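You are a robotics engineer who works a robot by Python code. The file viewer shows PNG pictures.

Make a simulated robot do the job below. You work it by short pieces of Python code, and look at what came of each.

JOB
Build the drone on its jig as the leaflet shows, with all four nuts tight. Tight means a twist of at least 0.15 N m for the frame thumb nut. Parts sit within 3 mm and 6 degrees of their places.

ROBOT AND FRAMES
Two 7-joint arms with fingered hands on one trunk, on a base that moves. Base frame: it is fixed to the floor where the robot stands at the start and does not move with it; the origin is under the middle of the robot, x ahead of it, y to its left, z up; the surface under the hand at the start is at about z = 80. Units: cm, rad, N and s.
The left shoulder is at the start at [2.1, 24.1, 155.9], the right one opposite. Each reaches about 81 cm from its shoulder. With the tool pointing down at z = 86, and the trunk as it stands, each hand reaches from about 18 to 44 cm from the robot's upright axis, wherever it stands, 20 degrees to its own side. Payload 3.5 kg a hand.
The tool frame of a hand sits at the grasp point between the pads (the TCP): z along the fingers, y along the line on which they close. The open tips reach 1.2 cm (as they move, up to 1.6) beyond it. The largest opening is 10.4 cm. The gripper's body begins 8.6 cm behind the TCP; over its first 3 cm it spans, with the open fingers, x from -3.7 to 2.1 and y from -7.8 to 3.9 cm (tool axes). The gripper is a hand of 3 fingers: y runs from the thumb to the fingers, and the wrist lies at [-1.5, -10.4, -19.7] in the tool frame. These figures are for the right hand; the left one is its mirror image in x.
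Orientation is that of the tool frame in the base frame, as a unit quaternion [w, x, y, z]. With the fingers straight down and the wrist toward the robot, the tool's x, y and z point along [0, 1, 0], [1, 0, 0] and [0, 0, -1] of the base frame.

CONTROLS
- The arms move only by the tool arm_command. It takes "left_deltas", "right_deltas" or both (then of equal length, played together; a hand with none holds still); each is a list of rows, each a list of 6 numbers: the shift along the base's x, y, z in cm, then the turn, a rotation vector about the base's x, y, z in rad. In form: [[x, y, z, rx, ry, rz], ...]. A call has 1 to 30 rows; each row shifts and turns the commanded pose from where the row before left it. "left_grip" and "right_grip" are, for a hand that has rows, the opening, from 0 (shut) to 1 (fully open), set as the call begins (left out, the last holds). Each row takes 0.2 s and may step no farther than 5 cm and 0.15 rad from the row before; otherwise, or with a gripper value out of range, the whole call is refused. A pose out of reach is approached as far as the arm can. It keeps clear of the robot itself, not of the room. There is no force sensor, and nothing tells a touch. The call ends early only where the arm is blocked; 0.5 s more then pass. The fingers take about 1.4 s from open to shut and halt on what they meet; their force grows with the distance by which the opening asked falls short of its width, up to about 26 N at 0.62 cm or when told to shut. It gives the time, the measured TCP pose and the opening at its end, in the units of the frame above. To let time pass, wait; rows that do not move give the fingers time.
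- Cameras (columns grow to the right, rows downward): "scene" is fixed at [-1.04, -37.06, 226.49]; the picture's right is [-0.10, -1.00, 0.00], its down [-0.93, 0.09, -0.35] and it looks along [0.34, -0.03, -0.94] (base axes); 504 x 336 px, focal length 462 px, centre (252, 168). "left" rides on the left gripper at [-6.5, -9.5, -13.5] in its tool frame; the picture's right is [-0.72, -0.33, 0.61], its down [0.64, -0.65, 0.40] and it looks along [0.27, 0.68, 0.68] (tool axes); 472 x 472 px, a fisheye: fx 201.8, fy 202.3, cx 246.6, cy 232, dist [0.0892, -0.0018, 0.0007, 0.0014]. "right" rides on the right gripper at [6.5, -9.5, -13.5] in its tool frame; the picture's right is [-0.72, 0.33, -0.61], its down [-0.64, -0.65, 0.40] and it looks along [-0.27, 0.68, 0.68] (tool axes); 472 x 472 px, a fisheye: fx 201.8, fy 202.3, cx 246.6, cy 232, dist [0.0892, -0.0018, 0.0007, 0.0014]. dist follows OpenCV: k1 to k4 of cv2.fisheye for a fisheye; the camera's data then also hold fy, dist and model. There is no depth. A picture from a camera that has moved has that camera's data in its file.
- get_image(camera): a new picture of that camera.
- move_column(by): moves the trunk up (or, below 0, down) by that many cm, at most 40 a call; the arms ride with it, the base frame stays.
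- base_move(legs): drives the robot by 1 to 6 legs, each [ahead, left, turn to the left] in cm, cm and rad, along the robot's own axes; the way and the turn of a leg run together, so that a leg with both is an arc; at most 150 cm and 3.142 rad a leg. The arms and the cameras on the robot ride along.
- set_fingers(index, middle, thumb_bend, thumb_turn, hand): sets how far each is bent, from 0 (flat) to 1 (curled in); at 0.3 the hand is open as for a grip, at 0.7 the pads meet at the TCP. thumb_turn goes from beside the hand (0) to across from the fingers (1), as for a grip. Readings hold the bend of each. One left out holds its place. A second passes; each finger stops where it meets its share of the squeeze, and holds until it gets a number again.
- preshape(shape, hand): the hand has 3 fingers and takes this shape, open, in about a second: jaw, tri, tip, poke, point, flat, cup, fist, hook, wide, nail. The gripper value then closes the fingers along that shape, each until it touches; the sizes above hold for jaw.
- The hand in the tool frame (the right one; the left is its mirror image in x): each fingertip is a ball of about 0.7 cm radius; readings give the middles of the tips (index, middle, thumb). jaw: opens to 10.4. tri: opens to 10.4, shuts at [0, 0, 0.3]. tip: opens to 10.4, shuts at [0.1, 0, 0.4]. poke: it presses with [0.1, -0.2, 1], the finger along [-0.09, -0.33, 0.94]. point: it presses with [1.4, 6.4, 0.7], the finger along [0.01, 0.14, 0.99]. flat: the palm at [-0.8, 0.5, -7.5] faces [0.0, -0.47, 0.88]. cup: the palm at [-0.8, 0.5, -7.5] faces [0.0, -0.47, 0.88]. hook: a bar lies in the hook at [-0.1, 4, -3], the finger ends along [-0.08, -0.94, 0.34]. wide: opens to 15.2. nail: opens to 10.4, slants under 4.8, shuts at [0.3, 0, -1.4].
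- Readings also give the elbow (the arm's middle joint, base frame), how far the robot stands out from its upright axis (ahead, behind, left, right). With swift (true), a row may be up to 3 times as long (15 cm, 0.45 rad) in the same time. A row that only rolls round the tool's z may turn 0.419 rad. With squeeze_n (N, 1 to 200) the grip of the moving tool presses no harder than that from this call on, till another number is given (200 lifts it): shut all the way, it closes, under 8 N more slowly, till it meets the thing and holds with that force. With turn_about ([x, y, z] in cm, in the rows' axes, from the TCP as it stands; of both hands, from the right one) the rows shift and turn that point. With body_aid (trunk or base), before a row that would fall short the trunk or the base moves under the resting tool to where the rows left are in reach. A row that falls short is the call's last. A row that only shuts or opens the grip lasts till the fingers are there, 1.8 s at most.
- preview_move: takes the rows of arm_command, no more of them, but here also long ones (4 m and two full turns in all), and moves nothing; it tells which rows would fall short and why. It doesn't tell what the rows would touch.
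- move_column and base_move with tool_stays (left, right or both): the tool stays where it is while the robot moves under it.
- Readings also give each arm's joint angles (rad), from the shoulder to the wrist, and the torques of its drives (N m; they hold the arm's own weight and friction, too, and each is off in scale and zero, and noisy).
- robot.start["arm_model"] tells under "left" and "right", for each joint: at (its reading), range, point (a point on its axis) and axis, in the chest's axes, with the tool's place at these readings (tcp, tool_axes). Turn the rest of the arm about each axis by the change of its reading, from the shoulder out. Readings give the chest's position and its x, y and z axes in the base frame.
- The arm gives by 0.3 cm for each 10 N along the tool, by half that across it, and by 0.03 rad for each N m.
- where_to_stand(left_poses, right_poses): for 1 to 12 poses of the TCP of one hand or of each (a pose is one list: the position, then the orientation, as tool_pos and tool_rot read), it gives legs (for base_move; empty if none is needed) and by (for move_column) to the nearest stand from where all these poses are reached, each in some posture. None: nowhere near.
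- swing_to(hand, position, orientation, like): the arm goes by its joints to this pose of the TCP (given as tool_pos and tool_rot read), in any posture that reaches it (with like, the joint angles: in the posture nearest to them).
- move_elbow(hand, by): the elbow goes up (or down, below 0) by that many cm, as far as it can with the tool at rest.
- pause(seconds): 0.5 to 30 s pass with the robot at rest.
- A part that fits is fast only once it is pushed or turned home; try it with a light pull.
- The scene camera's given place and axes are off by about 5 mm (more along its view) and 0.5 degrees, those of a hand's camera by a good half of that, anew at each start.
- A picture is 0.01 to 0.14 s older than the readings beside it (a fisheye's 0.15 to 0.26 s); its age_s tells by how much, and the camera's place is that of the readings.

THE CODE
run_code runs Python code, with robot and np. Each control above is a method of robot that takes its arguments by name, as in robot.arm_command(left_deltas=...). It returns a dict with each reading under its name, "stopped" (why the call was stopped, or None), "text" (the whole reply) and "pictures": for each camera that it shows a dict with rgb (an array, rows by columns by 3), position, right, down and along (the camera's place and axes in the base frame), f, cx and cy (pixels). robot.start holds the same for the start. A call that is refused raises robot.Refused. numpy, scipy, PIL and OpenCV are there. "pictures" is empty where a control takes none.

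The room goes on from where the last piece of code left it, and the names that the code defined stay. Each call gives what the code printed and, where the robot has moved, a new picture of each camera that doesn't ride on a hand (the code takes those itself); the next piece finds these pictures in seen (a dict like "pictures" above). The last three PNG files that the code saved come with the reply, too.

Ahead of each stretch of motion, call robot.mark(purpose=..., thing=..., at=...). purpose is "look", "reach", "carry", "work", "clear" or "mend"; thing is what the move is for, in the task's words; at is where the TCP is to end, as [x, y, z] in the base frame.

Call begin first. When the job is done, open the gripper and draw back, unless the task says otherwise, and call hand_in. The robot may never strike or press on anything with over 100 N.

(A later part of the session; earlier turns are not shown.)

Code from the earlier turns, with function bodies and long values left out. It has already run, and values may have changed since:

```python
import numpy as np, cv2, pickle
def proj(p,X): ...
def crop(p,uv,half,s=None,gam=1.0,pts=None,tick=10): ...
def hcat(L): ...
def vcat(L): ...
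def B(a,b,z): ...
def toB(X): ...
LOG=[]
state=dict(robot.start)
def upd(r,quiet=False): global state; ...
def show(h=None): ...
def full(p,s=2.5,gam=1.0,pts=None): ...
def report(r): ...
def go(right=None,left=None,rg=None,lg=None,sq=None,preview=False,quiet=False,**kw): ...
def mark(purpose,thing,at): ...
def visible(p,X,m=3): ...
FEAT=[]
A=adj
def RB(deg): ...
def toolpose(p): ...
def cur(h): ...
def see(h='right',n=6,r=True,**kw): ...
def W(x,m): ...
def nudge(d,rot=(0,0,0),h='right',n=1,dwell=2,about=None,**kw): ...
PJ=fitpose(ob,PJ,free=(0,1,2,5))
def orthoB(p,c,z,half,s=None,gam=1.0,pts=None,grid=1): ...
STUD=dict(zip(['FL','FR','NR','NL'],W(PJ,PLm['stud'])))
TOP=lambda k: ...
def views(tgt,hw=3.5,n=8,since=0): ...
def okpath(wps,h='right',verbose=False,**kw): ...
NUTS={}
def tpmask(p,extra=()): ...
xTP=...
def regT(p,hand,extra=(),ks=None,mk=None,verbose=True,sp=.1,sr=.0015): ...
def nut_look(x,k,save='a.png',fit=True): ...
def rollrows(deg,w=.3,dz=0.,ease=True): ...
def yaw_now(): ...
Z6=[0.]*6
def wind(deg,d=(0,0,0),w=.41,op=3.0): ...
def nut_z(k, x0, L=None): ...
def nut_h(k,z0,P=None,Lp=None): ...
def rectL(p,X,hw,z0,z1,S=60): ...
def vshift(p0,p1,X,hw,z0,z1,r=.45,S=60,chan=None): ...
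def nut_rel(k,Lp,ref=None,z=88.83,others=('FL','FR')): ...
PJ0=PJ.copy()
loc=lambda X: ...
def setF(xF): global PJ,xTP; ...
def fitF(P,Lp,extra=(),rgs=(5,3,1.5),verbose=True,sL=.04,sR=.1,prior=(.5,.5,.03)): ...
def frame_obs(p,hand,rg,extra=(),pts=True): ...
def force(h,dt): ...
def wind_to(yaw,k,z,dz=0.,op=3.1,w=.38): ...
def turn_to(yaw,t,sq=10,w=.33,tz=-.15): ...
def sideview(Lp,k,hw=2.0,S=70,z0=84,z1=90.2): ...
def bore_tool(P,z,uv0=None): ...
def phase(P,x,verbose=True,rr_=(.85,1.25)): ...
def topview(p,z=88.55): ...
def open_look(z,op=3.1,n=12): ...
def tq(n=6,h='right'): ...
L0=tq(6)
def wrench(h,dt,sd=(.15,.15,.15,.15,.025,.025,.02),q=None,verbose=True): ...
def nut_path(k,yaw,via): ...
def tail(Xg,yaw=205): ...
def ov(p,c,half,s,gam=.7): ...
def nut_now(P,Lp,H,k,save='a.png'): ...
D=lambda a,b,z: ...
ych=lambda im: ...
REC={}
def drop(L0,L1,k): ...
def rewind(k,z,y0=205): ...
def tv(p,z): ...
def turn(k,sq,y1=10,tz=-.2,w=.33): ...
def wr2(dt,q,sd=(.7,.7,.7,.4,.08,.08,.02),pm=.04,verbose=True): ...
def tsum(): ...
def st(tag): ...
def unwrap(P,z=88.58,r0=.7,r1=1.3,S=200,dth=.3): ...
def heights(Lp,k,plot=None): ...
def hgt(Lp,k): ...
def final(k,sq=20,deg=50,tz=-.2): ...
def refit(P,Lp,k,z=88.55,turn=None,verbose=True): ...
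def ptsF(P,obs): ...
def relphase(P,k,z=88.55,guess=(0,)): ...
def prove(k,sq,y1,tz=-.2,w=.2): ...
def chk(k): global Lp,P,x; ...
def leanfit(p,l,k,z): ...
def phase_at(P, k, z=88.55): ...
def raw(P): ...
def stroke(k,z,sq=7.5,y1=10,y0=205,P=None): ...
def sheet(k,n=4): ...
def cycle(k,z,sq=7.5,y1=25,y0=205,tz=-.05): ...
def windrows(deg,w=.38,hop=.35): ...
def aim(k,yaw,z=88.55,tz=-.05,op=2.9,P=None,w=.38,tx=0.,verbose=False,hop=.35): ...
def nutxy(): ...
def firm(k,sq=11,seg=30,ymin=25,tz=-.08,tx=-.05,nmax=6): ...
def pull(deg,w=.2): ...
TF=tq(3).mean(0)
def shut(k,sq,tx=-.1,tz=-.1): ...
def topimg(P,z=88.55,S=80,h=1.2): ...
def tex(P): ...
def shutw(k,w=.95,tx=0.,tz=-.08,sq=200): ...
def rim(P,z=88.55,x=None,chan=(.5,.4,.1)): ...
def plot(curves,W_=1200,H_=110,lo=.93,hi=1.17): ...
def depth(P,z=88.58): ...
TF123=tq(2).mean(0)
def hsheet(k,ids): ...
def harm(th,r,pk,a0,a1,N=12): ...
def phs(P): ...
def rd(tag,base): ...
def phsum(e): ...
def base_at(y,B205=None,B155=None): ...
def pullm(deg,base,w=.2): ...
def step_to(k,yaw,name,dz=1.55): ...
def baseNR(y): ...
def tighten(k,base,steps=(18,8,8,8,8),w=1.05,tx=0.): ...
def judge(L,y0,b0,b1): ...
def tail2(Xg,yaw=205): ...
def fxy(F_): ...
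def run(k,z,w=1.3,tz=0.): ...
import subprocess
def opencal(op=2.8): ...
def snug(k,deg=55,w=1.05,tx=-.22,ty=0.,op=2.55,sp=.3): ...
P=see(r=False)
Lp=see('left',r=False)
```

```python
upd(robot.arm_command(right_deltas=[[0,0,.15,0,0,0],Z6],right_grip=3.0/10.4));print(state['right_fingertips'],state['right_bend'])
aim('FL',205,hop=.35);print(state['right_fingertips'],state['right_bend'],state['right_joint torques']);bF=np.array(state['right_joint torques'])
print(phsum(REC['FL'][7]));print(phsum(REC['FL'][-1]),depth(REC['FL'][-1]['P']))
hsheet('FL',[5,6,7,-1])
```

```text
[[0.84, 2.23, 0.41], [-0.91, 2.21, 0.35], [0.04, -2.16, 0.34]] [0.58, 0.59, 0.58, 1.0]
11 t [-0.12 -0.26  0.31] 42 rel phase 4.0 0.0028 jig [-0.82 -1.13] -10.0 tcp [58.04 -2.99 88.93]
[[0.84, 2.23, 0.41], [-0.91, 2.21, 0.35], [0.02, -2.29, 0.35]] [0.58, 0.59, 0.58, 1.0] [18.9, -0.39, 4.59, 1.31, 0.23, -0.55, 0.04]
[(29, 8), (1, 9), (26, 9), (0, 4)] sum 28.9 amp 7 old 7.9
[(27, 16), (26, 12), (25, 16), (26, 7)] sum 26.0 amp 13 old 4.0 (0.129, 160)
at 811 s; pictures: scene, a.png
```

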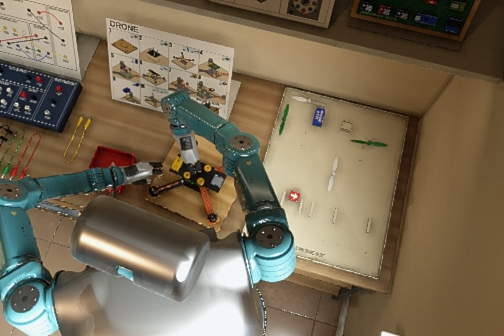

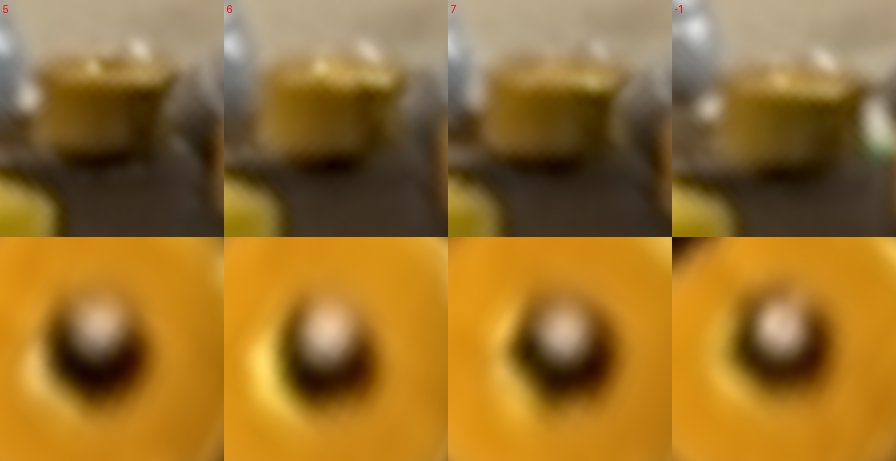

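```python
snug('FL',50,w=.75,tx=-.28,op=2.9)
aim('FL',205,hop=0);print(phsum(REC['FL'][-1]))
hsheet('FL',[6,7,10,-1])
```

```text
sum 1.23 nut [-0.06  0.52] thumb 0.72 [57.76 -3.35 88.67]
  Fx -16.9 Fy -7.7 Fz -0.4 Mz -0.377 t7 -0.41 -0.03 thumb 0.78
  Fx -16.5 Fy -8.4 Fz -2.6 Mz -0.405 t7 -0.4 -0.03 thumb 0.78
  Fx -15.6 Fy -7.9 Fz -3.8 Mz -0.360 t7 -0.41 -0.03 thumb 0.78
  t [-0.22  0.35  0.11] rel 1.7 0.0039 jig [-0.81 -0.98] -9.1 [[0.9, 2.13, 0.42], [-0.92, 2.2, 0.24], [0.09, -2.32, 0.25]]
13 t [-0.62  0.02  0.14] 36 rel phase 4.3 0.0029 jig [-0.82 -0.86] -9.2 tcp [58.37 -3.   88.69]
[(27, 9), (27, 10), (20, 14), (2, 14)] sum 26.5 amp 7 old 4.3
at 817 s; pictures: scene, a.png
```

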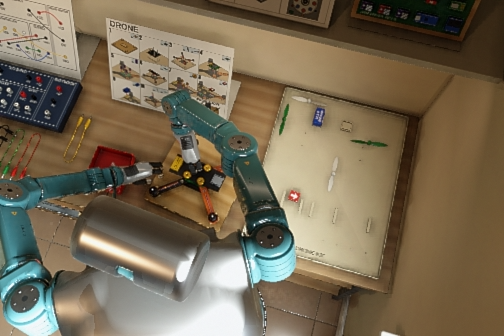

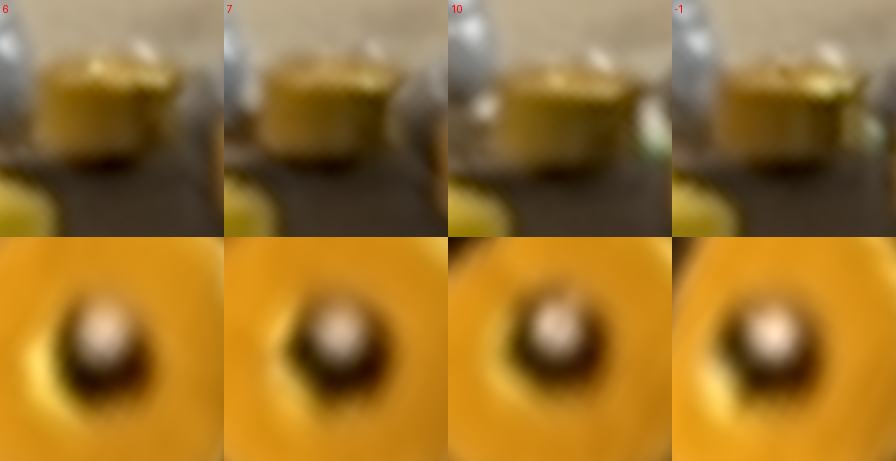

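```python
NUTS['FL']=np.r_[STUD['FL'][:2],88.55]
def snug2(k,steps=(20,10,10,12),w=1.05,tx=-.1,op=2.9):
    shutw(k,w,tx=tx,tz=.12);tl=[]
    for d_ in steps:
        r=upd(robot.arm_command(right_deltas=rollrows(-d_,.2)));report(r);tl.append((yaw_now(),np.array(state['right_joint torques']),list(state['right_joint angles']),nutxy().round(2),state['right_fingertips'][2][0],tsum()))
        if abs(nutxy()[0])>.55:break
    for i in range(2):upd(robot.pause(seconds=.5));tl.append((yaw_now(),np.array(state['right_joint torques']),list(state['right_joint angles']),nutxy().round(2),state['right_fingertips'][2][0],tsum()))
    aim(k,yaw_now(),op=op);return tl,np.array(state['right_joint torques'])
def judge2(tl,y0,b0,b1):
    for y,t_,q,c,th,s in tl:
        a=(y0-y)/(y0-tl[-1][0]);F_,M_=wr2(t_-(b0*(1-a)+b1*a),q,verbose=False);print('yaw %.0f'%y,s,c,th,'F',F_.round(1),'Mz %.3f'%M_[2])
o=step_to('NL',205,'first frame thumb nut')
if o is not None and np.linalg.norm(o[2][:2])<.42:
    b0=np.array(state['right_joint torques']);print(phsum(REC['NL'][-1]),depth(o[0]));mark('work','first frame thumb nut',cur('right')[0])
    tl,b1=snug2('NL');judge2(tl,205,b0,b1)
```

```text
hover [ 0.19 -0.15  1.79] 43 [ 0.15 -0.19  0.27]
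3 t [-0.21  0.08 -0.03] 47 rel phase 12.0 0.0034 jig [-0.78 -0.97] -9.3 tcp [53.56 -1.89 88.58]
[(3, 10), (2, 10), (5, 9), (2, 10)] sum 2.8 amp 10 old 12.0 (0.157, 165)
shut 2.81 [-0.05  0.08] [[0.91, 1.3, 0.26], [-0.89, 1.38, 0.36], [-0.06, -1.47, 0.2]] [0.66, 0.65, 0.63, 1.0] [19.73, -1.01, 7.22, 1.51, 0.82, -0.93, 0.08] [53.49 -1.83 88.7 ]
4 t [-0.08  0.1   0.25] 31 rel phase 6.2 0.0036 jig [-0.74 -0.93] -10.1 tcp [53.57 -1.82 88.87]
yaw 185 2.8 [-0.14  0.13] -0.31 F [-0.   3.   5.4] Mz -0.101
yaw 175 2.74 [-0.29  0.09] -0.24 F [0.8 4.2 4.9] Mz -0.138
yaw 165 2.74 [-0.29  0.09] -0.24 F [0.9 2.3 4.6] Mz -0.084
yaw 153 2.84 [-0.19  0.08] -0.18 F [0.2 3.8 1.8] Mz -0.231
yaw 153 2.85 [-0.19  0.07] -0.02 F [0.6 2.6 3.1] Mz -0.164
yaw 153 2.78 [-0.1   0.04] -0.02 F [0.5 2.6 2.9] Mz -0.137
at 830 s; pictures: scene
```

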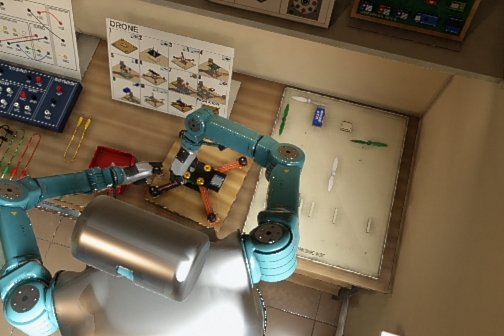

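```python
def cone_on(k,w=.7):
    e=REC[k][-1];X,R=cur('right');d=R@(e['t']-[0,.18,1.35])
    upd(robot.arm_command(right_deltas=[[0,0,float(d[2]*.6),0,0,0],[float(d[0]),float(d[1]),float(d[2]*.4),0,0,0]]))
    upd(robot.arm_command(right_deltas=[Z6,Z6],right_grip=w/10.4));print(state['right_fingertips'],nutxy(),toB(state['right_tool_pos']),state['right_joint torques'])
    return np.array(state['right_joint torques'])
def press(dz,base,n=1):
    r=upd(robot.arm_command(right_deltas=[[0,0,-dz/n,0,0,0]]*n+[Z6]));report(r);F_,M_=wr2(np.array(state['right_joint torques'])-base,state['right_joint angles'],verbose=False)
    print('z %.2f'%state['right_tool_pos'][2],toB(state['right_tool_pos'])[:2].round(2),state['right_fingertips'],'F',F_.round(1),'M',M_.round(3));return F_
mark('work','first frame thumb nut',np.r_[STUD['NL'][:2],89.3])
bc=cone_on('NL');ims=[];st('above')
for dz in(.6,.4,.4):
    F_=press(dz,bc);st('%.0f N'%-F_[2])
    if F_[2]<-25:break
Lp=see('left',r=False);vcat([hcat(ims),sideview(Lp,'NL',hw=4,S=90,z0=86,z1=91)]).save('a.png')
```

```text
[[0.85, 0.86, 0.48], [-0.95, 1.01, 0.3], [0.0, -0.97, 0.2]] [-0.112  0.194] [53.514 -1.813 89.87 ] [16.21, 1.15, 7.02, 1.78, 0.59, -0.03, 0.02]
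above 1.9 0.69 [[0.85, 0.86, 0.48], [-0.95, 1.01, 0.3], [0.0, -0.97, 0.2]] [16.21, 1.15, 7.02, 1.78, 0.59, -0.03, 0.02] [53.51 -1.81 89.87] 833.1
z 89.83 [53.64 -1.87] [[0.85, 0.86, 0.48], [-0.95, 1.01, 0.3], [0.01, -1.18, 0.29]] F [  1.8   1.9 -11.6] M [-0.005 -0.008  0.01 ]
12 N 2.12 0.77 [[0.85, 0.86, 0.48], [-0.95, 1.01, 0.3], [0.01, -1.18, 0.29]] [13.19, 1.88, 4.33, 0.36, -0.92, 0.47, -0.19] [53.64 -1.87 89.83] 834.0
z 89.78 [53.59 -1.86] [[0.78, 0.92, 0.32], [-0.95, 1.01, 0.3], [0.01, -1.18, 0.29]] F [  2.6   5.9 -22.4] M [-0.009 -0.01  -0.086]
22 N 2.14 0.83 [[0.78, 0.92, 0.32], [-0.95, 1.01, 0.3], [0.01, -1.18, 0.29]] [10.22, 1.89, 2.44, -1.22, -2.0, 1.43, -0.34] [53.59 -1.86 89.78] 834.6
z 89.67 [53.47 -1.9 ] [[0.78, 0.92, 0.32], [-0.78, 1.04, 0.32], [0.01, -1.18, 0.29]] F [  2.8   7.1 -31.4] M [-0.015 -0.024 -0.169]
31 N 2.16 0.78 [[0.78, 0.92, 0.32], [-0.78, 1.04, 0.32], [0.01, -1.18, 0.29]] [7.31, 3.13, -0.27, -1.44, -2.99, 1.75, -0.39] [53.47 -1.9  89.67] 835.5
at 836 s; pictures: scene, a.png
```

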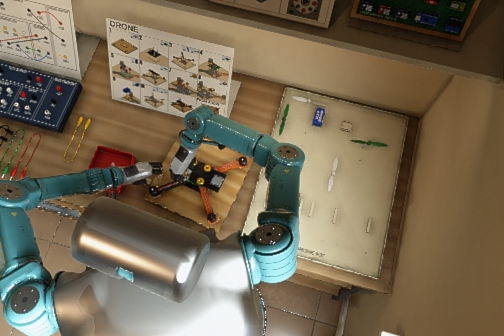

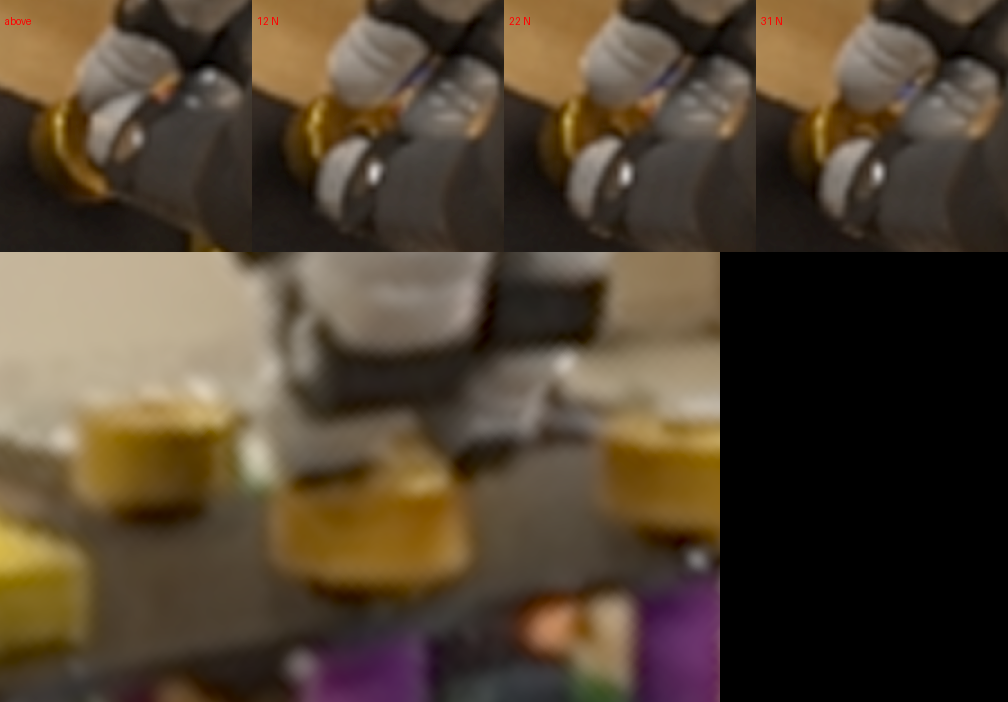

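```python
def twist(deg,basef,w=.2):
    X,R=cur('right');ta=[float(v) for v in R@np.array([-.03,.15,0])*[1,1,0]]
    r=upd(robot.arm_command(right_deltas=rollrows(-deg,w),turn_about=ta));report(r);return rdw(basef)
def rdw(basef):
    y=yaw_now();F_,M_=wr2(np.array(state['right_joint torques'])-basef(y),state['right_joint angles'],verbose=False);fx,fy=fxy(F_)
    print('yaw %.0f'%y,toB(state['right_tool_pos']).round(2),state['right_fingertips'],'Fx %.1f Fy %.1f Fz %.1f Mz %.3f'%(fx,fy,F_[2],M_[2]),'t7',state['right_joint torques'][6]);return M_[2]
def baseNL(y):
    b123=bc+TF123-TF+[-.3,0,0,0,0,0,0];b102_=L0.mean(0)
    return np.array([np.interp(y,[102,123,153],[b102_[j],b123[j],bc[j]]) for j in range(7)])
rdw(baseNL);upd(robot.pause(seconds=.5));rdw(baseNL);ims=[]
for d_ in(10,10,10):
    twist(d_,baseNL);st('tw')
    if state['right_fingertips'][2][0]<-.6 or state['right_tool_pos'][2]<89.3:break
hcat(ims).save('a.png')
```

```text
yaw 153 [53.47 -1.9  89.67] [[0.78, 0.92, 0.32], [-0.78, 1.04, 0.32], [0.01, -1.18, 0.29]] Fx -7.6 Fy 0.7 Fz -31.4 Mz -0.169 t7 -0.39
yaw 153 [53.51 -1.73 89.68] [[0.77, 0.88, 0.47], [-0.92, 1.02, 0.35], [0.01, -1.18, 0.29]] Fx -8.4 Fy 2.6 Fz -32.7 Mz -0.176 t7 -0.4
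yaw 144 [53.32 -1.81 89.57] [[0.97, 1.96, 0.65], [-0.88, 0.92, 0.21], [0.01, -1.18, 0.29]] Fx -8.7 Fy -0.1 Fz -26.1 Mz -0.274 t7 -0.3
tw 2.62 0.84 [[0.97, 1.96, 0.65], [-0.88, 0.92, 0.21], [0.01, -1.18, 0.29]] [9.3, 4.22, 1.64, -1.74, -2.86, 1.58, -0.3] [53.32 -1.81 89.57] 836.7
yaw 133 [53.34 -1.77 89.6 ] [[0.88, 1.07, 0.44], [-0.93, 1.0, 0.31], [-0.15, -1.19, 0.23]] Fx -6.9 Fy -0.6 Fz -25.1 Mz -0.168 t7 -0.32
tw 2.22 0.75 [[0.88, 1.07, 0.44], [-0.93, 1.0, 0.31], [-0.15, -1.19, 0.23]] [8.07, 6.03, 1.72, -1.95, -2.79, 0.66, -0.32] [53.34 -1.77 89.6 ] 837.5
yaw 123 [53.31 -1.6  89.6 ] [[0.88, 1.07, 0.44], [-0.98, 0.94, 0.29], [0.06, -1.15, 0.31]] Fx -6.7 Fy -0.1 Fz -26.6 Mz -0.186 t7 -0.31
tw 2.15 0.62 [[0.88, 1.07, 0.44], [-0.98, 0.94, 0.29], [0.06, -1.15, 0.31]] [6.76, 6.48, 1.17, -2.46, -2.84, -0.01, -0.31] [53.31 -1.6  89.6 ] 838.2
at 838 s; pictures: scene, a.png
```

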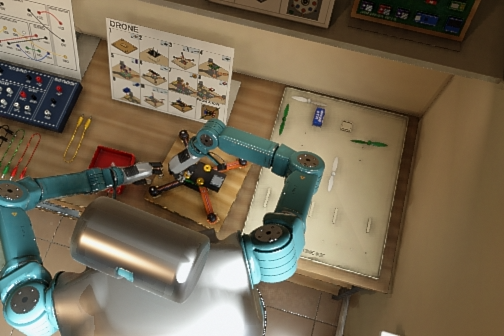

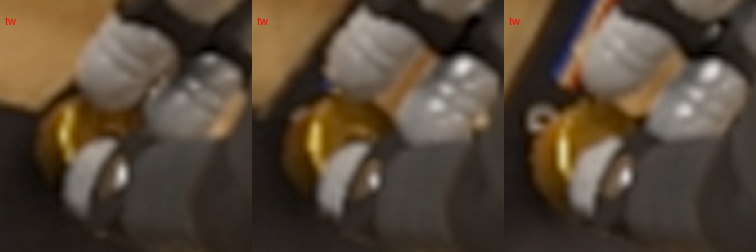

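```python
upd(robot.arm_command(right_deltas=[[0,0,.6,0,0,0],[0,0,.6,0,0,0],[0,0,.4,0,0,0]]));upd(robot.arm_command(right_deltas=[Z6,Z6],right_grip=2.9/10.4))
P=see(r=False);t,x,n=bore_tool(P,88.55);print(t,n,toB(state['right_tool_pos']),state['right_fingertips'])
def down_on(k,P,tz=.22,tx=-.08):
    t,x,n=bore_tool(raw(P),88.55);d=toolpose(P)[1]@(t-[tx,.03,tz])
    upd(robot.arm_command(right_deltas=[[*map(float,d*[1,1,.3]),0,0,0],[0,0,float(d[2]*.45),0,0,0],[0,0,float(d[2]*.25),0,0,0]]));return aim(k,yaw_now())
def lean_pull(k,deg=65,w=1.02,ly=.22,tx=-.08,op=2.9):
    e=REC[k][-1];t=bore_tool(raw(e['P']),88.75)[0];X,R=cur('right');d=R@np.array([t[0]-tx,t[1]-.03,0]);d[2]=88.76-state['right_tool_pos'][2];d[:2]*=np.linalg.norm(d[:2])>.1;d[2]*=abs(d[2])>.12;print('  nut at',t.round(2))
    if np.linalg.norm(d)>0:nudge(d*.9,dwell=0)
    upd(robot.arm_command(right_deltas=[Z6],right_grip=w/10.4,squeeze_n=200));print('  shut',tsum(),nutxy().round(2),toB(state['right_tool_pos']).round(2))
    r=upd(robot.arm_command(right_deltas=[[*map(float,-ly*R[:,1]*[1,1,0]),0,0,0]]+rollrows(-deg,.3,ease=False),turn_about=[float(v) for v in ly*R[:,1]*[1,1,0]]));report(r)
    tl=[np.array(state['right_joint torques'])];ql=list(state['right_joint angles']);print('  sum',tsum(),'nut',nutxy().round(2),state['right_fingertips'],toB(state['right_tool_pos']).round(2))
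    upd(robot.pause(seconds=.5));tl.append(np.array(state['right_joint torques']));c=nutxy();print('  then',tsum(),c.round(2),state['right_fingertips'][2])
    R=cur('right')[1];upd(robot.arm_command(right_deltas=[[*map(float,ly*R[:,1]*[1,1,0]),0,0,0],Z6],right_grip=op/10.4));o=aim(k,yaw_now());tf=np.array(state['right_joint torques'])
    for t_ in tl:
        F_,M_=wr2(t_-tf,ql,verbose=False);fx,fy=fxy(F_);print('  Fx %.1f Fy %.1f Fz %.1f Mz %.3f about nut %.3f'%(fx,fy,F_[2],M_[2],M_[2]+(c[0]*fy-c[1]*fx)/100),'t7',t_[6],tf[6])
    return o
if n>20 and np.linalg.norm(t[:2])<1:
    o=down_on('NL',P)
    if np.linalg.norm(o[2][:2])<.42:lean_pull('NL')
```

```text
[0.22  0.156 1.413] 31 [53.591 -1.901 90.   ] [[0.98, 2.13, 0.44], [-0.9, 2.21, 0.37], [-0.06, -2.23, 0.36]]
5 t [-0.15 -0.03  0.21] 32 rel phase 7.4 0.0036 jig [-0.8  -1.13] -10.3 tcp [53.2  -2.02 88.8 ]
  nut at [-0.07 -0.16  0.01]
  shut 2.7 [-0.4   0.13] [53.26 -1.95 88.88]
  sum 2.2 nut [-0.64  0.29] [[0.81, 0.66, 0.3], [-0.88, 1.77, 0.46], [0.15, -0.98, 0.07]] [52.73 -1.87 89.03]
  then 2.24 [-0.67  0.25] [0.19, -1.02, 0.18]
6 t [ 0.03 -0.03  0.12] 43 rel phase 7.8 0.0035 jig [-0.76 -1.22] -9.9 tcp [53.34 -2.17 88.71]
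  Fx -13.7 Fy -7.6 Fz 3.0 Mz -0.404 about nut -0.319 t7 -0.27 -0.03
  Fx -12.9 Fy -7.8 Fz 1.6 Mz -0.313 about nut -0.228 t7 -0.33 -0.03
at 849 s; pictures: scene
```

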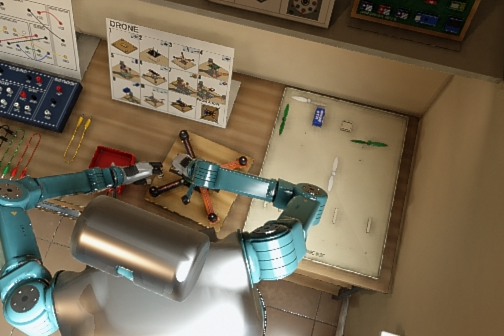

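```python
def step_to(k,yaw,name,dz=1.55):
    X,R=cur('right');G=np.r_[STUD[k][:2],88.7+dz];mark('reach',name,G-[0,0,dz])
    wp=[(np.r_[X[:2],90.35],R),(G,RB(yaw))]
    if not okpath(wp,v=1.6,w=.14,blend=.6):return None
    go(right=wp,v=1.6,w=.14,blend=.6,quiet=True)
    P=see(r=False);t,x,n=bore_tool(P,88.55);print('hover',t.round(2),n,toB(x[:3]-TOP(k)).round(2))
    if n<20 or np.linalg.norm((x[:3]-TOP(k))[:2])>.8:return None
    return down_on(k,P,tx=0.)
o=step_to('NR',70,'second frame thumb nut')
if o is not None and np.linalg.norm(o[2][:2])<.42:
    print(phsum(REC['NR'][-1]));mark('work','second frame thumb nut',cur('right')[0]);lean_pull('NR',58,ly=.12,tx=.05);print(phsum(REC['NR'][-1]))
```

```text
hover [-0.12  0.14  1.89] 42 [-0.02 -0.01  0.27]
17 t [0.03 0.08 0.15] 40 rel phase 13.8 0.0018 jig [-0.82 -1.15] -9.7 tcp [52.55 -6.62 88.69]
[(4, 4), (5, 7), (4, 8), (16, 1)] sum 4.6 amp 5 old 13.8
  nut at [ 0.12 -0.19 -0.05]
  shut 2.69 [-0.15  0.3 ] [52.39 -6.86 88.8 ]
  sum 1.82 nut [-0.11  0.42] [[0.97, 0.91, 0.21], [-0.92, 1.28, 0.29], [-0.36, -0.73, -0.05]] [52.55 -6.54 89.16]
  then 1.88 [-0.12  0.42] [-0.36, -0.73, -0.05]
18 t [0.28 0.08 0.15] 44 rel phase 14.2 0.0027 jig [-0.89 -1.04] -8.7 tcp [52.48 -6.86 88.73]
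  Fx -3.3 Fy -5.2 Fz -7.0 Mz -0.240 about nut -0.220 t7 -0.08 -0.02
  Fx -2.6 Fy -5.6 Fz -6.4 Mz -0.208 about nut -0.191 t7 -0.08 -0.02
[(5, 9), (6, 16), (3, 3), (8, 5)] sum 5.7 amp 8 old 14.2
at 859 s; pictures: scene
```

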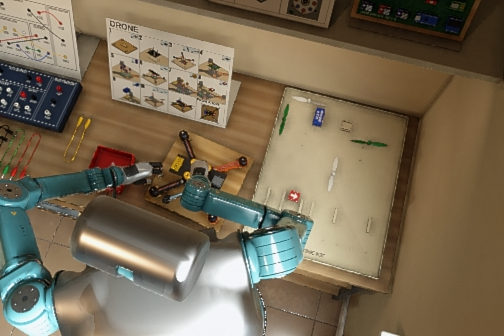

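```python
ids=views(B(57.4,-36,81.5),hw=2.5,n=14)
vcat([hcat([orthoB(LOG[i],(57.4,-36),82,3.6,s=44) for i in ids[j:j+4]]) for j in(0,4,8)]).save('a.png')
print(subprocess.run("ls pics | head -20; ls pics | wc -l",shell=True,capture_output=True,text=True).stdout)
```

```text
(np.float64(15.7), 23, 'r', [58.0, -36.0, 97.0])
(np.float64(15.7), 24, 'r', [58.0, -36.0, 97.0])
(np.float64(15.7), 25, 'r', [58.0, -36.0, 97.0])
(np.float64(15.9), 18, 'r', [57.0, -38.0, 97.0])
(np.float64(15.9), 19, 'r', [57.0, -38.0, 97.0])
(np.float64(16.0), 74, 'r', [54.0, -35.0, 97.0])
(np.float64(16.7), 26, 'r', [58.0, -36.0, 98.0])
(np.float64(16.8), 27, 'r', [58.0, -36.0, 98.0])
(np.float64(17.1), 72, 'r', [54.0, -35.0, 98.0])
(np.float64(19.4), 16, 'r', [57.0, -38.0, 101.0])
(np.float64(19.6), 13, 'r', [56.0, -37.0, 101.0])
(np.float64(19.6), 15, 'r', [56.0, -37.0, 101.0])
(np.float64(20.0), 118, 'r', [49.0, -48.0, 95.0])
(np.float64(20.5), 107, 'r', [46.0, -45.0, 96.0])
000_left.json
000_left.png
000_right.json
000_right.png
000_scene.json
000_scene.png
001_scene.json
001_scene.png
002_scene.json
002_scene.png
003_left.json
003_left.png
004_right.json
004_right.png
005_scene.json
005_scene.png
006_scene.json
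006_scene.png
007_scene.json
007_scene.png
6716
at 859 s; pictures: a.png
```

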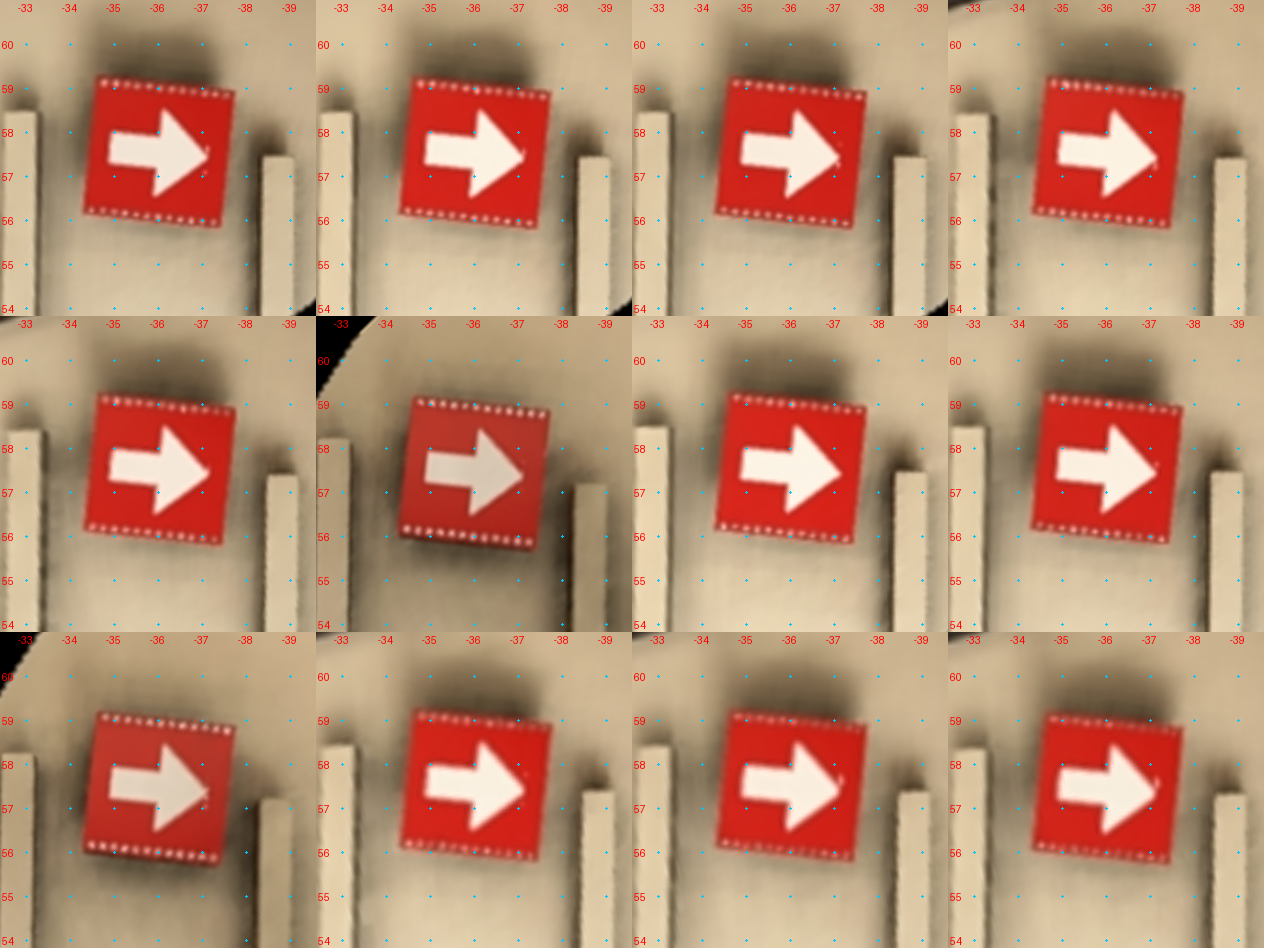

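```python
tg=B(57.5,-36,81.5);c_=[]
for p in LOG:
    if p['cam']=='scene':continue
    a=A(p);d=a['position']-tg
    if visible(a,tg[None]):c_.append((np.linalg.norm(d),np.degrees(np.arctan2(d[2],np.linalg.norm(d[:2]))),p['i']))
sel=[c for c in sorted(c_) if c[1]<48][:40];print([(round(a),round(b),c) for a,b,c in sel])
pk=[sel[i][2] for i in(0,2,5,9)]
row1=hcat([crop(A(LOG[i]),proj(A(LOG[i]),tg),22,s=7.5,gam=.8,tick=100) for i in pk])
padc=W(xTP,[-7,0,.6]);Pn=[REC['NR'][10]['P'],REC['NR'][-1]['P'],REC['NR'][14]['P'],REC['NR'][13]['P']]
row2=[]
for p in Pn:
    a=A(p);row2.append(crop(a,proj(a,padc),36,s=4.6,gam=.7,tick=100))
vcat([row1,hcat(row2)]).save('a.png')
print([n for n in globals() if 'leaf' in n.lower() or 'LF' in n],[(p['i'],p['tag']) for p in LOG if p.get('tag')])
```

```text
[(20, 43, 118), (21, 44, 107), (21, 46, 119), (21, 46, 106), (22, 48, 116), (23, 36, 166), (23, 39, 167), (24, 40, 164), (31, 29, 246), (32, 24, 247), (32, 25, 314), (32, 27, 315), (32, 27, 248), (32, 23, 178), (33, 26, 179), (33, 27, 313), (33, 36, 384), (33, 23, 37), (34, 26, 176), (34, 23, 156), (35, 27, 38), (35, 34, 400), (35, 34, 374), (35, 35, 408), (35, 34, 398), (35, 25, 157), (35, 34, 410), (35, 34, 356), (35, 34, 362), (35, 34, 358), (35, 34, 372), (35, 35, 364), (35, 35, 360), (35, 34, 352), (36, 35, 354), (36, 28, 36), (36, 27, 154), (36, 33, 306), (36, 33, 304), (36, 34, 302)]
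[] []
at 859 s; pictures: a.png
```

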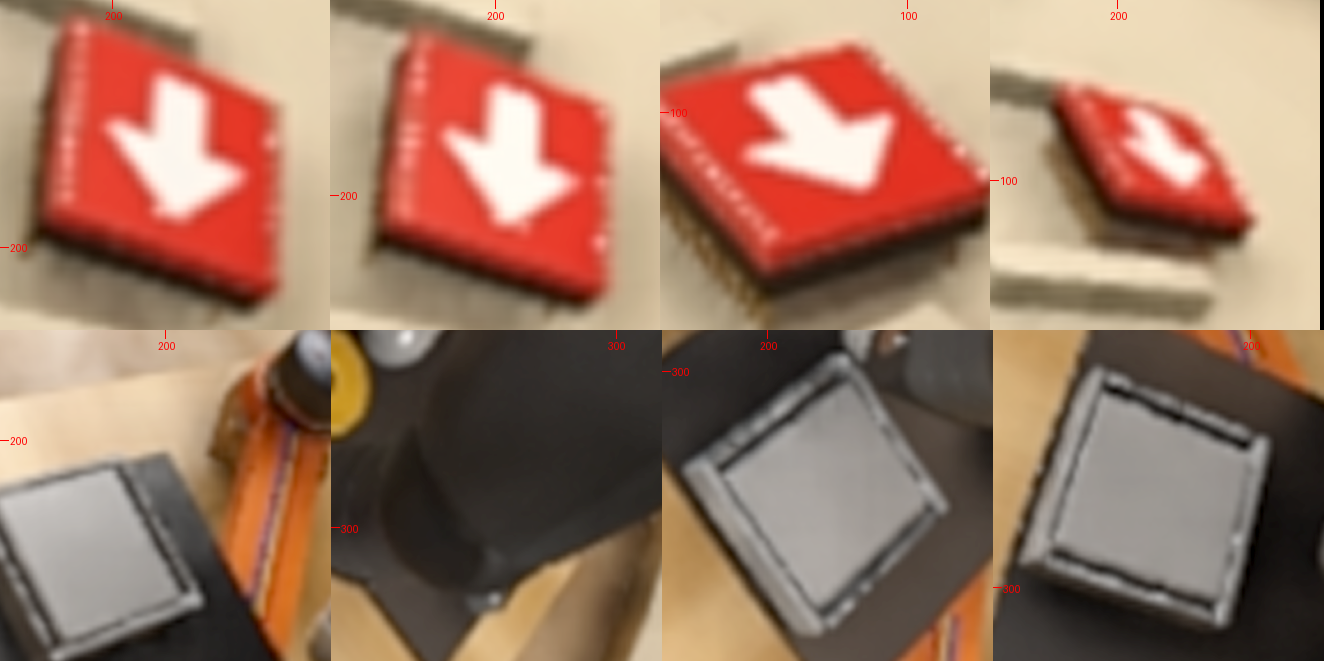

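```python
import inspect
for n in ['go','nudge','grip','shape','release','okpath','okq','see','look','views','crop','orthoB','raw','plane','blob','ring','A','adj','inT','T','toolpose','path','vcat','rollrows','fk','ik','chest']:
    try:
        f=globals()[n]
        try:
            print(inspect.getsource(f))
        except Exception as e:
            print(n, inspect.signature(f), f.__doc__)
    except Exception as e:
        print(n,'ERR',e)
show()
print([k for k in state.keys()])
print([(f['name'],f['until']) for f in FEAT])
print(len(LOG))
```

```text
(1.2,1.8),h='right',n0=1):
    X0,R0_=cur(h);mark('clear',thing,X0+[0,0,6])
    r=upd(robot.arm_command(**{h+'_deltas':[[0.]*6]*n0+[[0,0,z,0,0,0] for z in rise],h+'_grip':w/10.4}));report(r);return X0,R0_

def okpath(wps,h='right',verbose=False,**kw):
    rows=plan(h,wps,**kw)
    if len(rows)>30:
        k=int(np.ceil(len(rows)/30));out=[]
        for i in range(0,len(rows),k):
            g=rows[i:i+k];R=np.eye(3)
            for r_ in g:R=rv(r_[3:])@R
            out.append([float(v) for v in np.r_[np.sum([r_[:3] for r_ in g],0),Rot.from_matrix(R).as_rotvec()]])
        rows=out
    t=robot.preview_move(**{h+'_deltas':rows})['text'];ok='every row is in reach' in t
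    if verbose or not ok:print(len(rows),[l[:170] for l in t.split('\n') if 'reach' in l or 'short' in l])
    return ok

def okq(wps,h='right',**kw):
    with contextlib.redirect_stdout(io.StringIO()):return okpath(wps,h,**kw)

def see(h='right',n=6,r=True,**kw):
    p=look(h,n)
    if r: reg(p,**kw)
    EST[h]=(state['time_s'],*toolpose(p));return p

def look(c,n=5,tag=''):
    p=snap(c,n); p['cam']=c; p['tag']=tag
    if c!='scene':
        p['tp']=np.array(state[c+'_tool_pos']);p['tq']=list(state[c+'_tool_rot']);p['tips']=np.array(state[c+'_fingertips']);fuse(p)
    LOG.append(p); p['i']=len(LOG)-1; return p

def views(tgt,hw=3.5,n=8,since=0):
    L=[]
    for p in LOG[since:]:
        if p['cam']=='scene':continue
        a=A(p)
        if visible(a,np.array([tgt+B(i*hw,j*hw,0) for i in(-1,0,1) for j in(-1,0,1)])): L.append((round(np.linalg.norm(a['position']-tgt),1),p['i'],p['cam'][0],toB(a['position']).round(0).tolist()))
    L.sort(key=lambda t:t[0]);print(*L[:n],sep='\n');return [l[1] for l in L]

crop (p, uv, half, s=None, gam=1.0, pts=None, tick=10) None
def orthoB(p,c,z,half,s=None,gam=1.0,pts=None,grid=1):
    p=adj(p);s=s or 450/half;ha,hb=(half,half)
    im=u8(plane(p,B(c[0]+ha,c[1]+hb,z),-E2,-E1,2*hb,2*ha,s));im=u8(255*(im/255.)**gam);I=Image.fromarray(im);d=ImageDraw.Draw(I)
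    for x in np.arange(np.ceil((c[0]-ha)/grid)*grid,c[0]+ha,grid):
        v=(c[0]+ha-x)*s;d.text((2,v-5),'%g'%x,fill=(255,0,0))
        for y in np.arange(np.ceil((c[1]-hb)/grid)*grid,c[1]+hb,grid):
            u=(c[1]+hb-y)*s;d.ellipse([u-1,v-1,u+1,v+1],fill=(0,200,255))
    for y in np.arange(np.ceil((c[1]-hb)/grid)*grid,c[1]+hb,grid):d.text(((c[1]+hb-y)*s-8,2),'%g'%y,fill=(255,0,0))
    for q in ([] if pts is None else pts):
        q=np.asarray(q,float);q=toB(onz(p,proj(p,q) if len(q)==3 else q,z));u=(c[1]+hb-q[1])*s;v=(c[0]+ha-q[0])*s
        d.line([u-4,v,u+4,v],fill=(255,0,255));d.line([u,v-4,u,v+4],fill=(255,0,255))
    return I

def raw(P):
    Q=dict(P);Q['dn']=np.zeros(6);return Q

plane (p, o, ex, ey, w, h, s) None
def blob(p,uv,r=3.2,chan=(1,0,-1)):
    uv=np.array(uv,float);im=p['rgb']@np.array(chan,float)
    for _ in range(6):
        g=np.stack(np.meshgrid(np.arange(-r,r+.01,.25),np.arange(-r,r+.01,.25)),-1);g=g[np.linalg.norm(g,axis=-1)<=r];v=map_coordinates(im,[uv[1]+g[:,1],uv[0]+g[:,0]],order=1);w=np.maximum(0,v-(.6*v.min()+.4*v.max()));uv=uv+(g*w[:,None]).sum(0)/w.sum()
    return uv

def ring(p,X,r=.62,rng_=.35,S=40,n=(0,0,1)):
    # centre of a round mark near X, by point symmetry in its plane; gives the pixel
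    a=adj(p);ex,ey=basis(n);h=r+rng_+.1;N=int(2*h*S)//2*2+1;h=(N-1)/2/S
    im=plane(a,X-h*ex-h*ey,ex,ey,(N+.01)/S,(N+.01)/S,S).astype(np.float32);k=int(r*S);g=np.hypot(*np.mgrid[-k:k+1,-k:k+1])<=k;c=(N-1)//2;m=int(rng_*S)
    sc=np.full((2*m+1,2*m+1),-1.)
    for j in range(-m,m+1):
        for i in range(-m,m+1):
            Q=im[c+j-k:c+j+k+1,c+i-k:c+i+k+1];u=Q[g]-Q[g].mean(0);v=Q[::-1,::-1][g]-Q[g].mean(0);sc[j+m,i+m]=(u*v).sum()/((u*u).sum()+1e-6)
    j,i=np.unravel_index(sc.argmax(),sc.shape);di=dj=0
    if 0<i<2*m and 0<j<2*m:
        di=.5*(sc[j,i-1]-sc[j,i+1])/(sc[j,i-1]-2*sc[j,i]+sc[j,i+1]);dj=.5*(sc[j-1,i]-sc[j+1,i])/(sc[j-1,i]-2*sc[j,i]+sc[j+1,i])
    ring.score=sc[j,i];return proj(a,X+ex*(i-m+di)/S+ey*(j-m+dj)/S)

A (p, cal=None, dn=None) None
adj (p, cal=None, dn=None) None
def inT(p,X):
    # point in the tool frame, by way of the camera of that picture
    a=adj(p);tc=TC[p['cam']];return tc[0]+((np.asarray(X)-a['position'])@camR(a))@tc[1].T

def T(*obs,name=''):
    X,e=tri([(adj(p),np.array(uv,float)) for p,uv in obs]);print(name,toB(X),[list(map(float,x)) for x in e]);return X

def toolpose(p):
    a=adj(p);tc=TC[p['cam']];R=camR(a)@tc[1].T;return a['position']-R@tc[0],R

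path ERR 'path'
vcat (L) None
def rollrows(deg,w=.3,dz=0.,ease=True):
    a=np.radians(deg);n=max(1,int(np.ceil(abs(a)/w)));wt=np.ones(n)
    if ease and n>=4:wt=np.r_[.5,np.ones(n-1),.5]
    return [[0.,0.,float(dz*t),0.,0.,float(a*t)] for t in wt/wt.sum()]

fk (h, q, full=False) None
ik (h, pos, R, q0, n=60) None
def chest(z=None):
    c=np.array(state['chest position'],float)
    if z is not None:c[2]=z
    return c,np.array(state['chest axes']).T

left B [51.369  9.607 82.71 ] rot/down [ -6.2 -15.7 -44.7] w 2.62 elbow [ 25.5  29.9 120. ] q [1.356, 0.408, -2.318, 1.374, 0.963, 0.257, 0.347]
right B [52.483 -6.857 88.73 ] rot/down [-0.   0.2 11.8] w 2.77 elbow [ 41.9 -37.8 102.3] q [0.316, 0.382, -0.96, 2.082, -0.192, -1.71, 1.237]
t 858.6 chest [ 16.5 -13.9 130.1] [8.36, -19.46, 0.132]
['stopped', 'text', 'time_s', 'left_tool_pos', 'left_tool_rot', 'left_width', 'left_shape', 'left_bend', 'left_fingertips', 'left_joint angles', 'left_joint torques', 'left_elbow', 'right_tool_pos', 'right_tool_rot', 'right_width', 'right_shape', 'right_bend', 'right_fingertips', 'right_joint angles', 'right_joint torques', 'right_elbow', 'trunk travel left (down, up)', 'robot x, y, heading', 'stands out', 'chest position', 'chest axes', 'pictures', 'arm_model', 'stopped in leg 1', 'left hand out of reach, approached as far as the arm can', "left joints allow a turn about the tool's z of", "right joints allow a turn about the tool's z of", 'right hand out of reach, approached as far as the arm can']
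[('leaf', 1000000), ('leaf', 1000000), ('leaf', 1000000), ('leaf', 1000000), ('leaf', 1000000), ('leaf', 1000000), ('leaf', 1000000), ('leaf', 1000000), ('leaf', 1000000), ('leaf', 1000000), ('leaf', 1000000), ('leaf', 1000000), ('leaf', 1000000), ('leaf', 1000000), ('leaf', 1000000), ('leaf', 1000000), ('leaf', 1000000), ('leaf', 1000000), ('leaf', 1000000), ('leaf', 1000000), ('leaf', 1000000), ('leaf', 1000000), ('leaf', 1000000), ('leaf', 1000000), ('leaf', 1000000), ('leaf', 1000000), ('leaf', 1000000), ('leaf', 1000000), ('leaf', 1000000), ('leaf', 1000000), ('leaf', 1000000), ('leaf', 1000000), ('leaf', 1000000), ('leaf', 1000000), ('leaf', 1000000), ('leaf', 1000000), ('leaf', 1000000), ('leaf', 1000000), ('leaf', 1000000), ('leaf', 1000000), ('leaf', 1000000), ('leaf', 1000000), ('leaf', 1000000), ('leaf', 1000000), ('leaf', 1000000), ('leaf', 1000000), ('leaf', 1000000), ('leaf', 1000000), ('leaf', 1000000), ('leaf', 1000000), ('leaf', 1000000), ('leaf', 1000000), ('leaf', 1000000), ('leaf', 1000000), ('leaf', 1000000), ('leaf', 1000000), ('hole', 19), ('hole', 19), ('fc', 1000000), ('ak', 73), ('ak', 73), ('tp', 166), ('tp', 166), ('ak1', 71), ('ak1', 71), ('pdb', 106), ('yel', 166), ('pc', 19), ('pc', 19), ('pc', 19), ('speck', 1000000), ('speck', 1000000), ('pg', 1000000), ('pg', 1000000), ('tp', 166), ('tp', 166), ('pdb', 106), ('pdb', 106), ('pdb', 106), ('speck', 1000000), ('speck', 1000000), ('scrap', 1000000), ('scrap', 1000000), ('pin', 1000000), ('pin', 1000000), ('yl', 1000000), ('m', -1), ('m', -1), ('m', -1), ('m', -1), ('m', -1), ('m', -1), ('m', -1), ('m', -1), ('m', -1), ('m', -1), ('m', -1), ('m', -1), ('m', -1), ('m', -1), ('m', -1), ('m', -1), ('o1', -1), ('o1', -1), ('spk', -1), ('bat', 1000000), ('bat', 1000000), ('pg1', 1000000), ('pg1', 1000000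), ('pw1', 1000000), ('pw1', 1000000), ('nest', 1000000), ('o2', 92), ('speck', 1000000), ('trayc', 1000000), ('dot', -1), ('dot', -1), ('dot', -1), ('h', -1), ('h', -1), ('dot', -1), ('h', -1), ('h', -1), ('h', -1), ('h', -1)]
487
at 859 s; pictures: none, as the robot has not moved
```

```python
v=views(B(57.52,-36.02,82),hw=2,n=10)
ims=[orthoB(LOG[i],(57.52,-36.02),82,3.0,s=75,gam=.8) for i in v[:4]]
hcat(ims).save('a.png')
pad=W(xTP,[-7,0,0]);print(toB(pad),toB(xTP[:3]),np.degrees(xTP[5]))
v2=views(pad+[0,0,.5],hw=2,n=400,since=170) if False else None
P=see('right',r=False);full(P,s=2,gam=.8).save('b.png')
Lp=see('left',r=False);full(Lp,s=2,gam=.8).save('c.png')
```

```text
(np.float64(13.2), 73, 'r', [54.0, -35.0, 95.0])
(np.float64(15.2), 23, 'r', [58.0, -36.0, 97.0])
(np.float64(15.2), 24, 'r', [58.0, -36.0, 97.0])
(np.float64(15.2), 25, 'r', [58.0, -36.0, 97.0])
(np.float64(15.4), 18, 'r', [57.0, -38.0, 97.0])
(np.float64(15.4), 19, 'r', [57.0, -38.0, 97.0])
(np.float64(15.5), 74, 'r', [54.0, -35.0, 97.0])
(np.float64(16.2), 26, 'r', [58.0, -36.0, 98.0])
(np.float64(16.3), 27, 'r', [58.0, -36.0, 98.0])
(np.float64(16.7), 72, 'r', [54.0, -35.0, 98.0])
[ 54.303 -11.499  87.164] [55.286 -4.569 87.164] 81.92306005835833
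at 859 s; pictures: a.png, b.png, c.png
```

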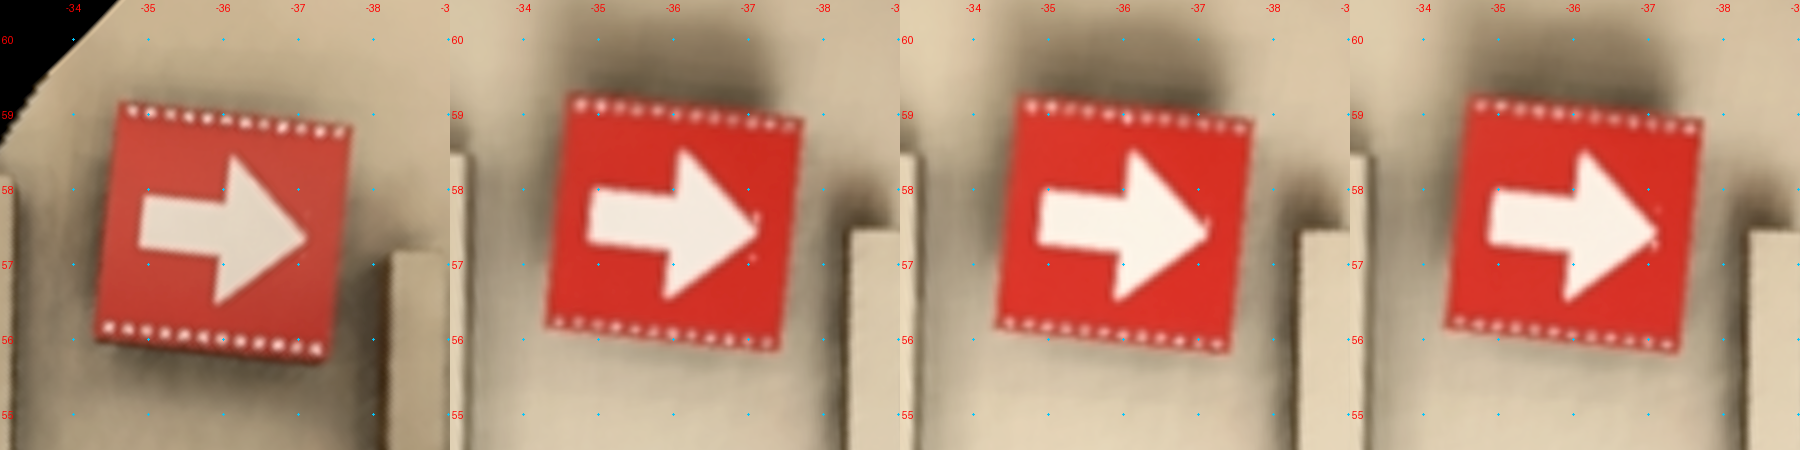

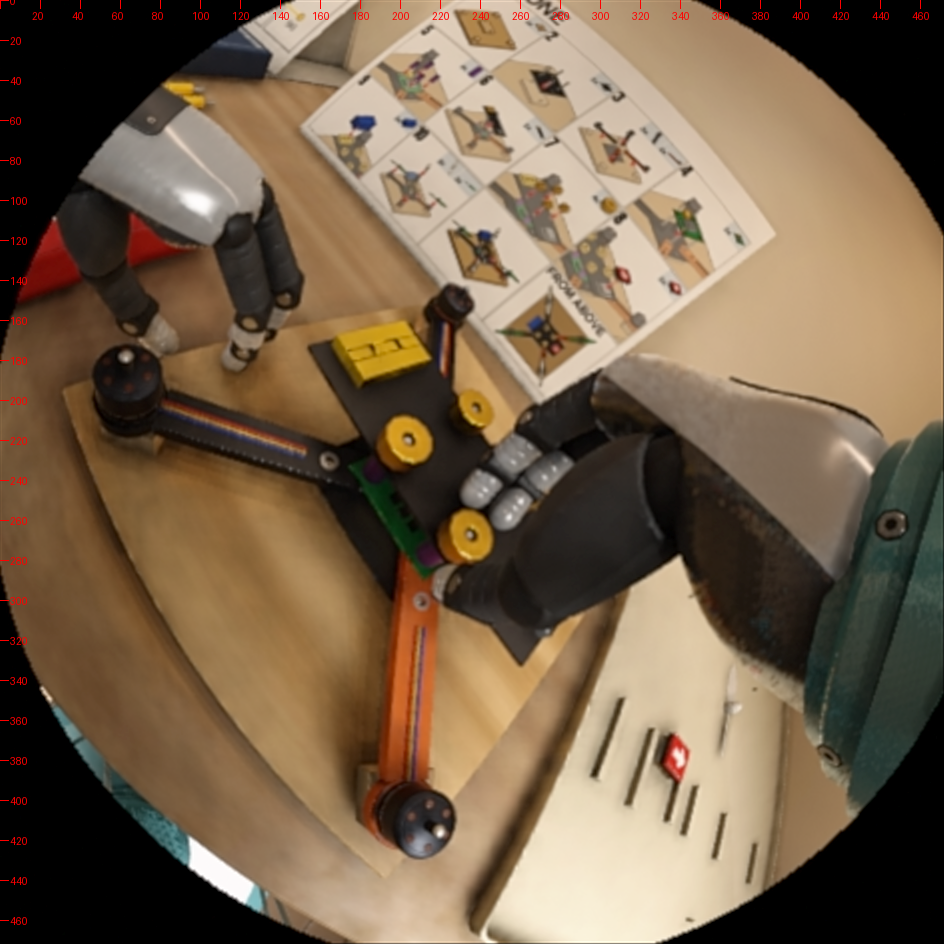

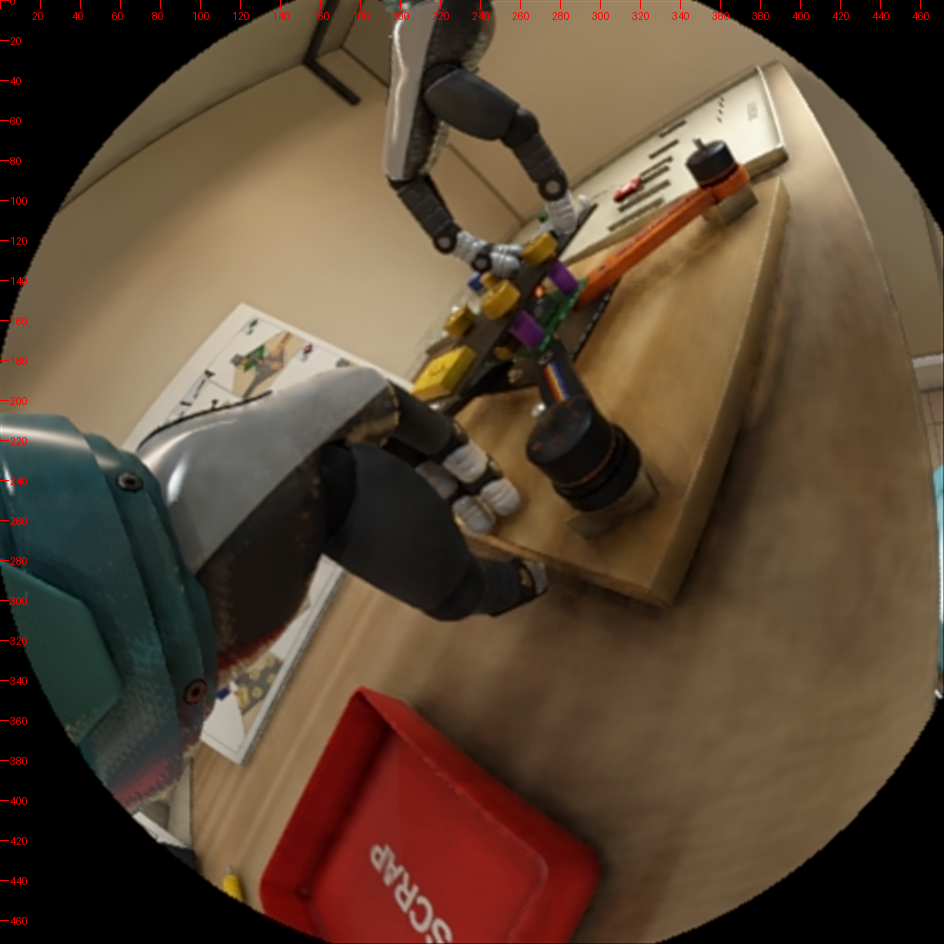

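```python
Lf=np.array([f['X'] for f in FEAT if f['name']=='leaf']) if 'X' in FEAT[0] else None
print(FEAT[0].keys())
if Lf is not None:
    c=Lf.mean(0);u,s,vt=np.linalg.svd(Lf-c);print(toB(c),s,vt,toB(Lf).min(0),toB(Lf).max(0))
```

```text
dict_keys(['X', 'n', 'hs', 'name', 'obs', 'until', 'since', 'ref', 'ruv'])
[83.181 13.988 93.559] [88.231 55.775  0.127] [[-0.412 -0.908 -0.077]
 [ 0.43  -0.269  0.862]
 [-0.803  0.322  0.501]] [ 55.245 -35.575  61.101] [121.79    1.573 133.011]
at 859 s; pictures: none, as the robot has not moved
```

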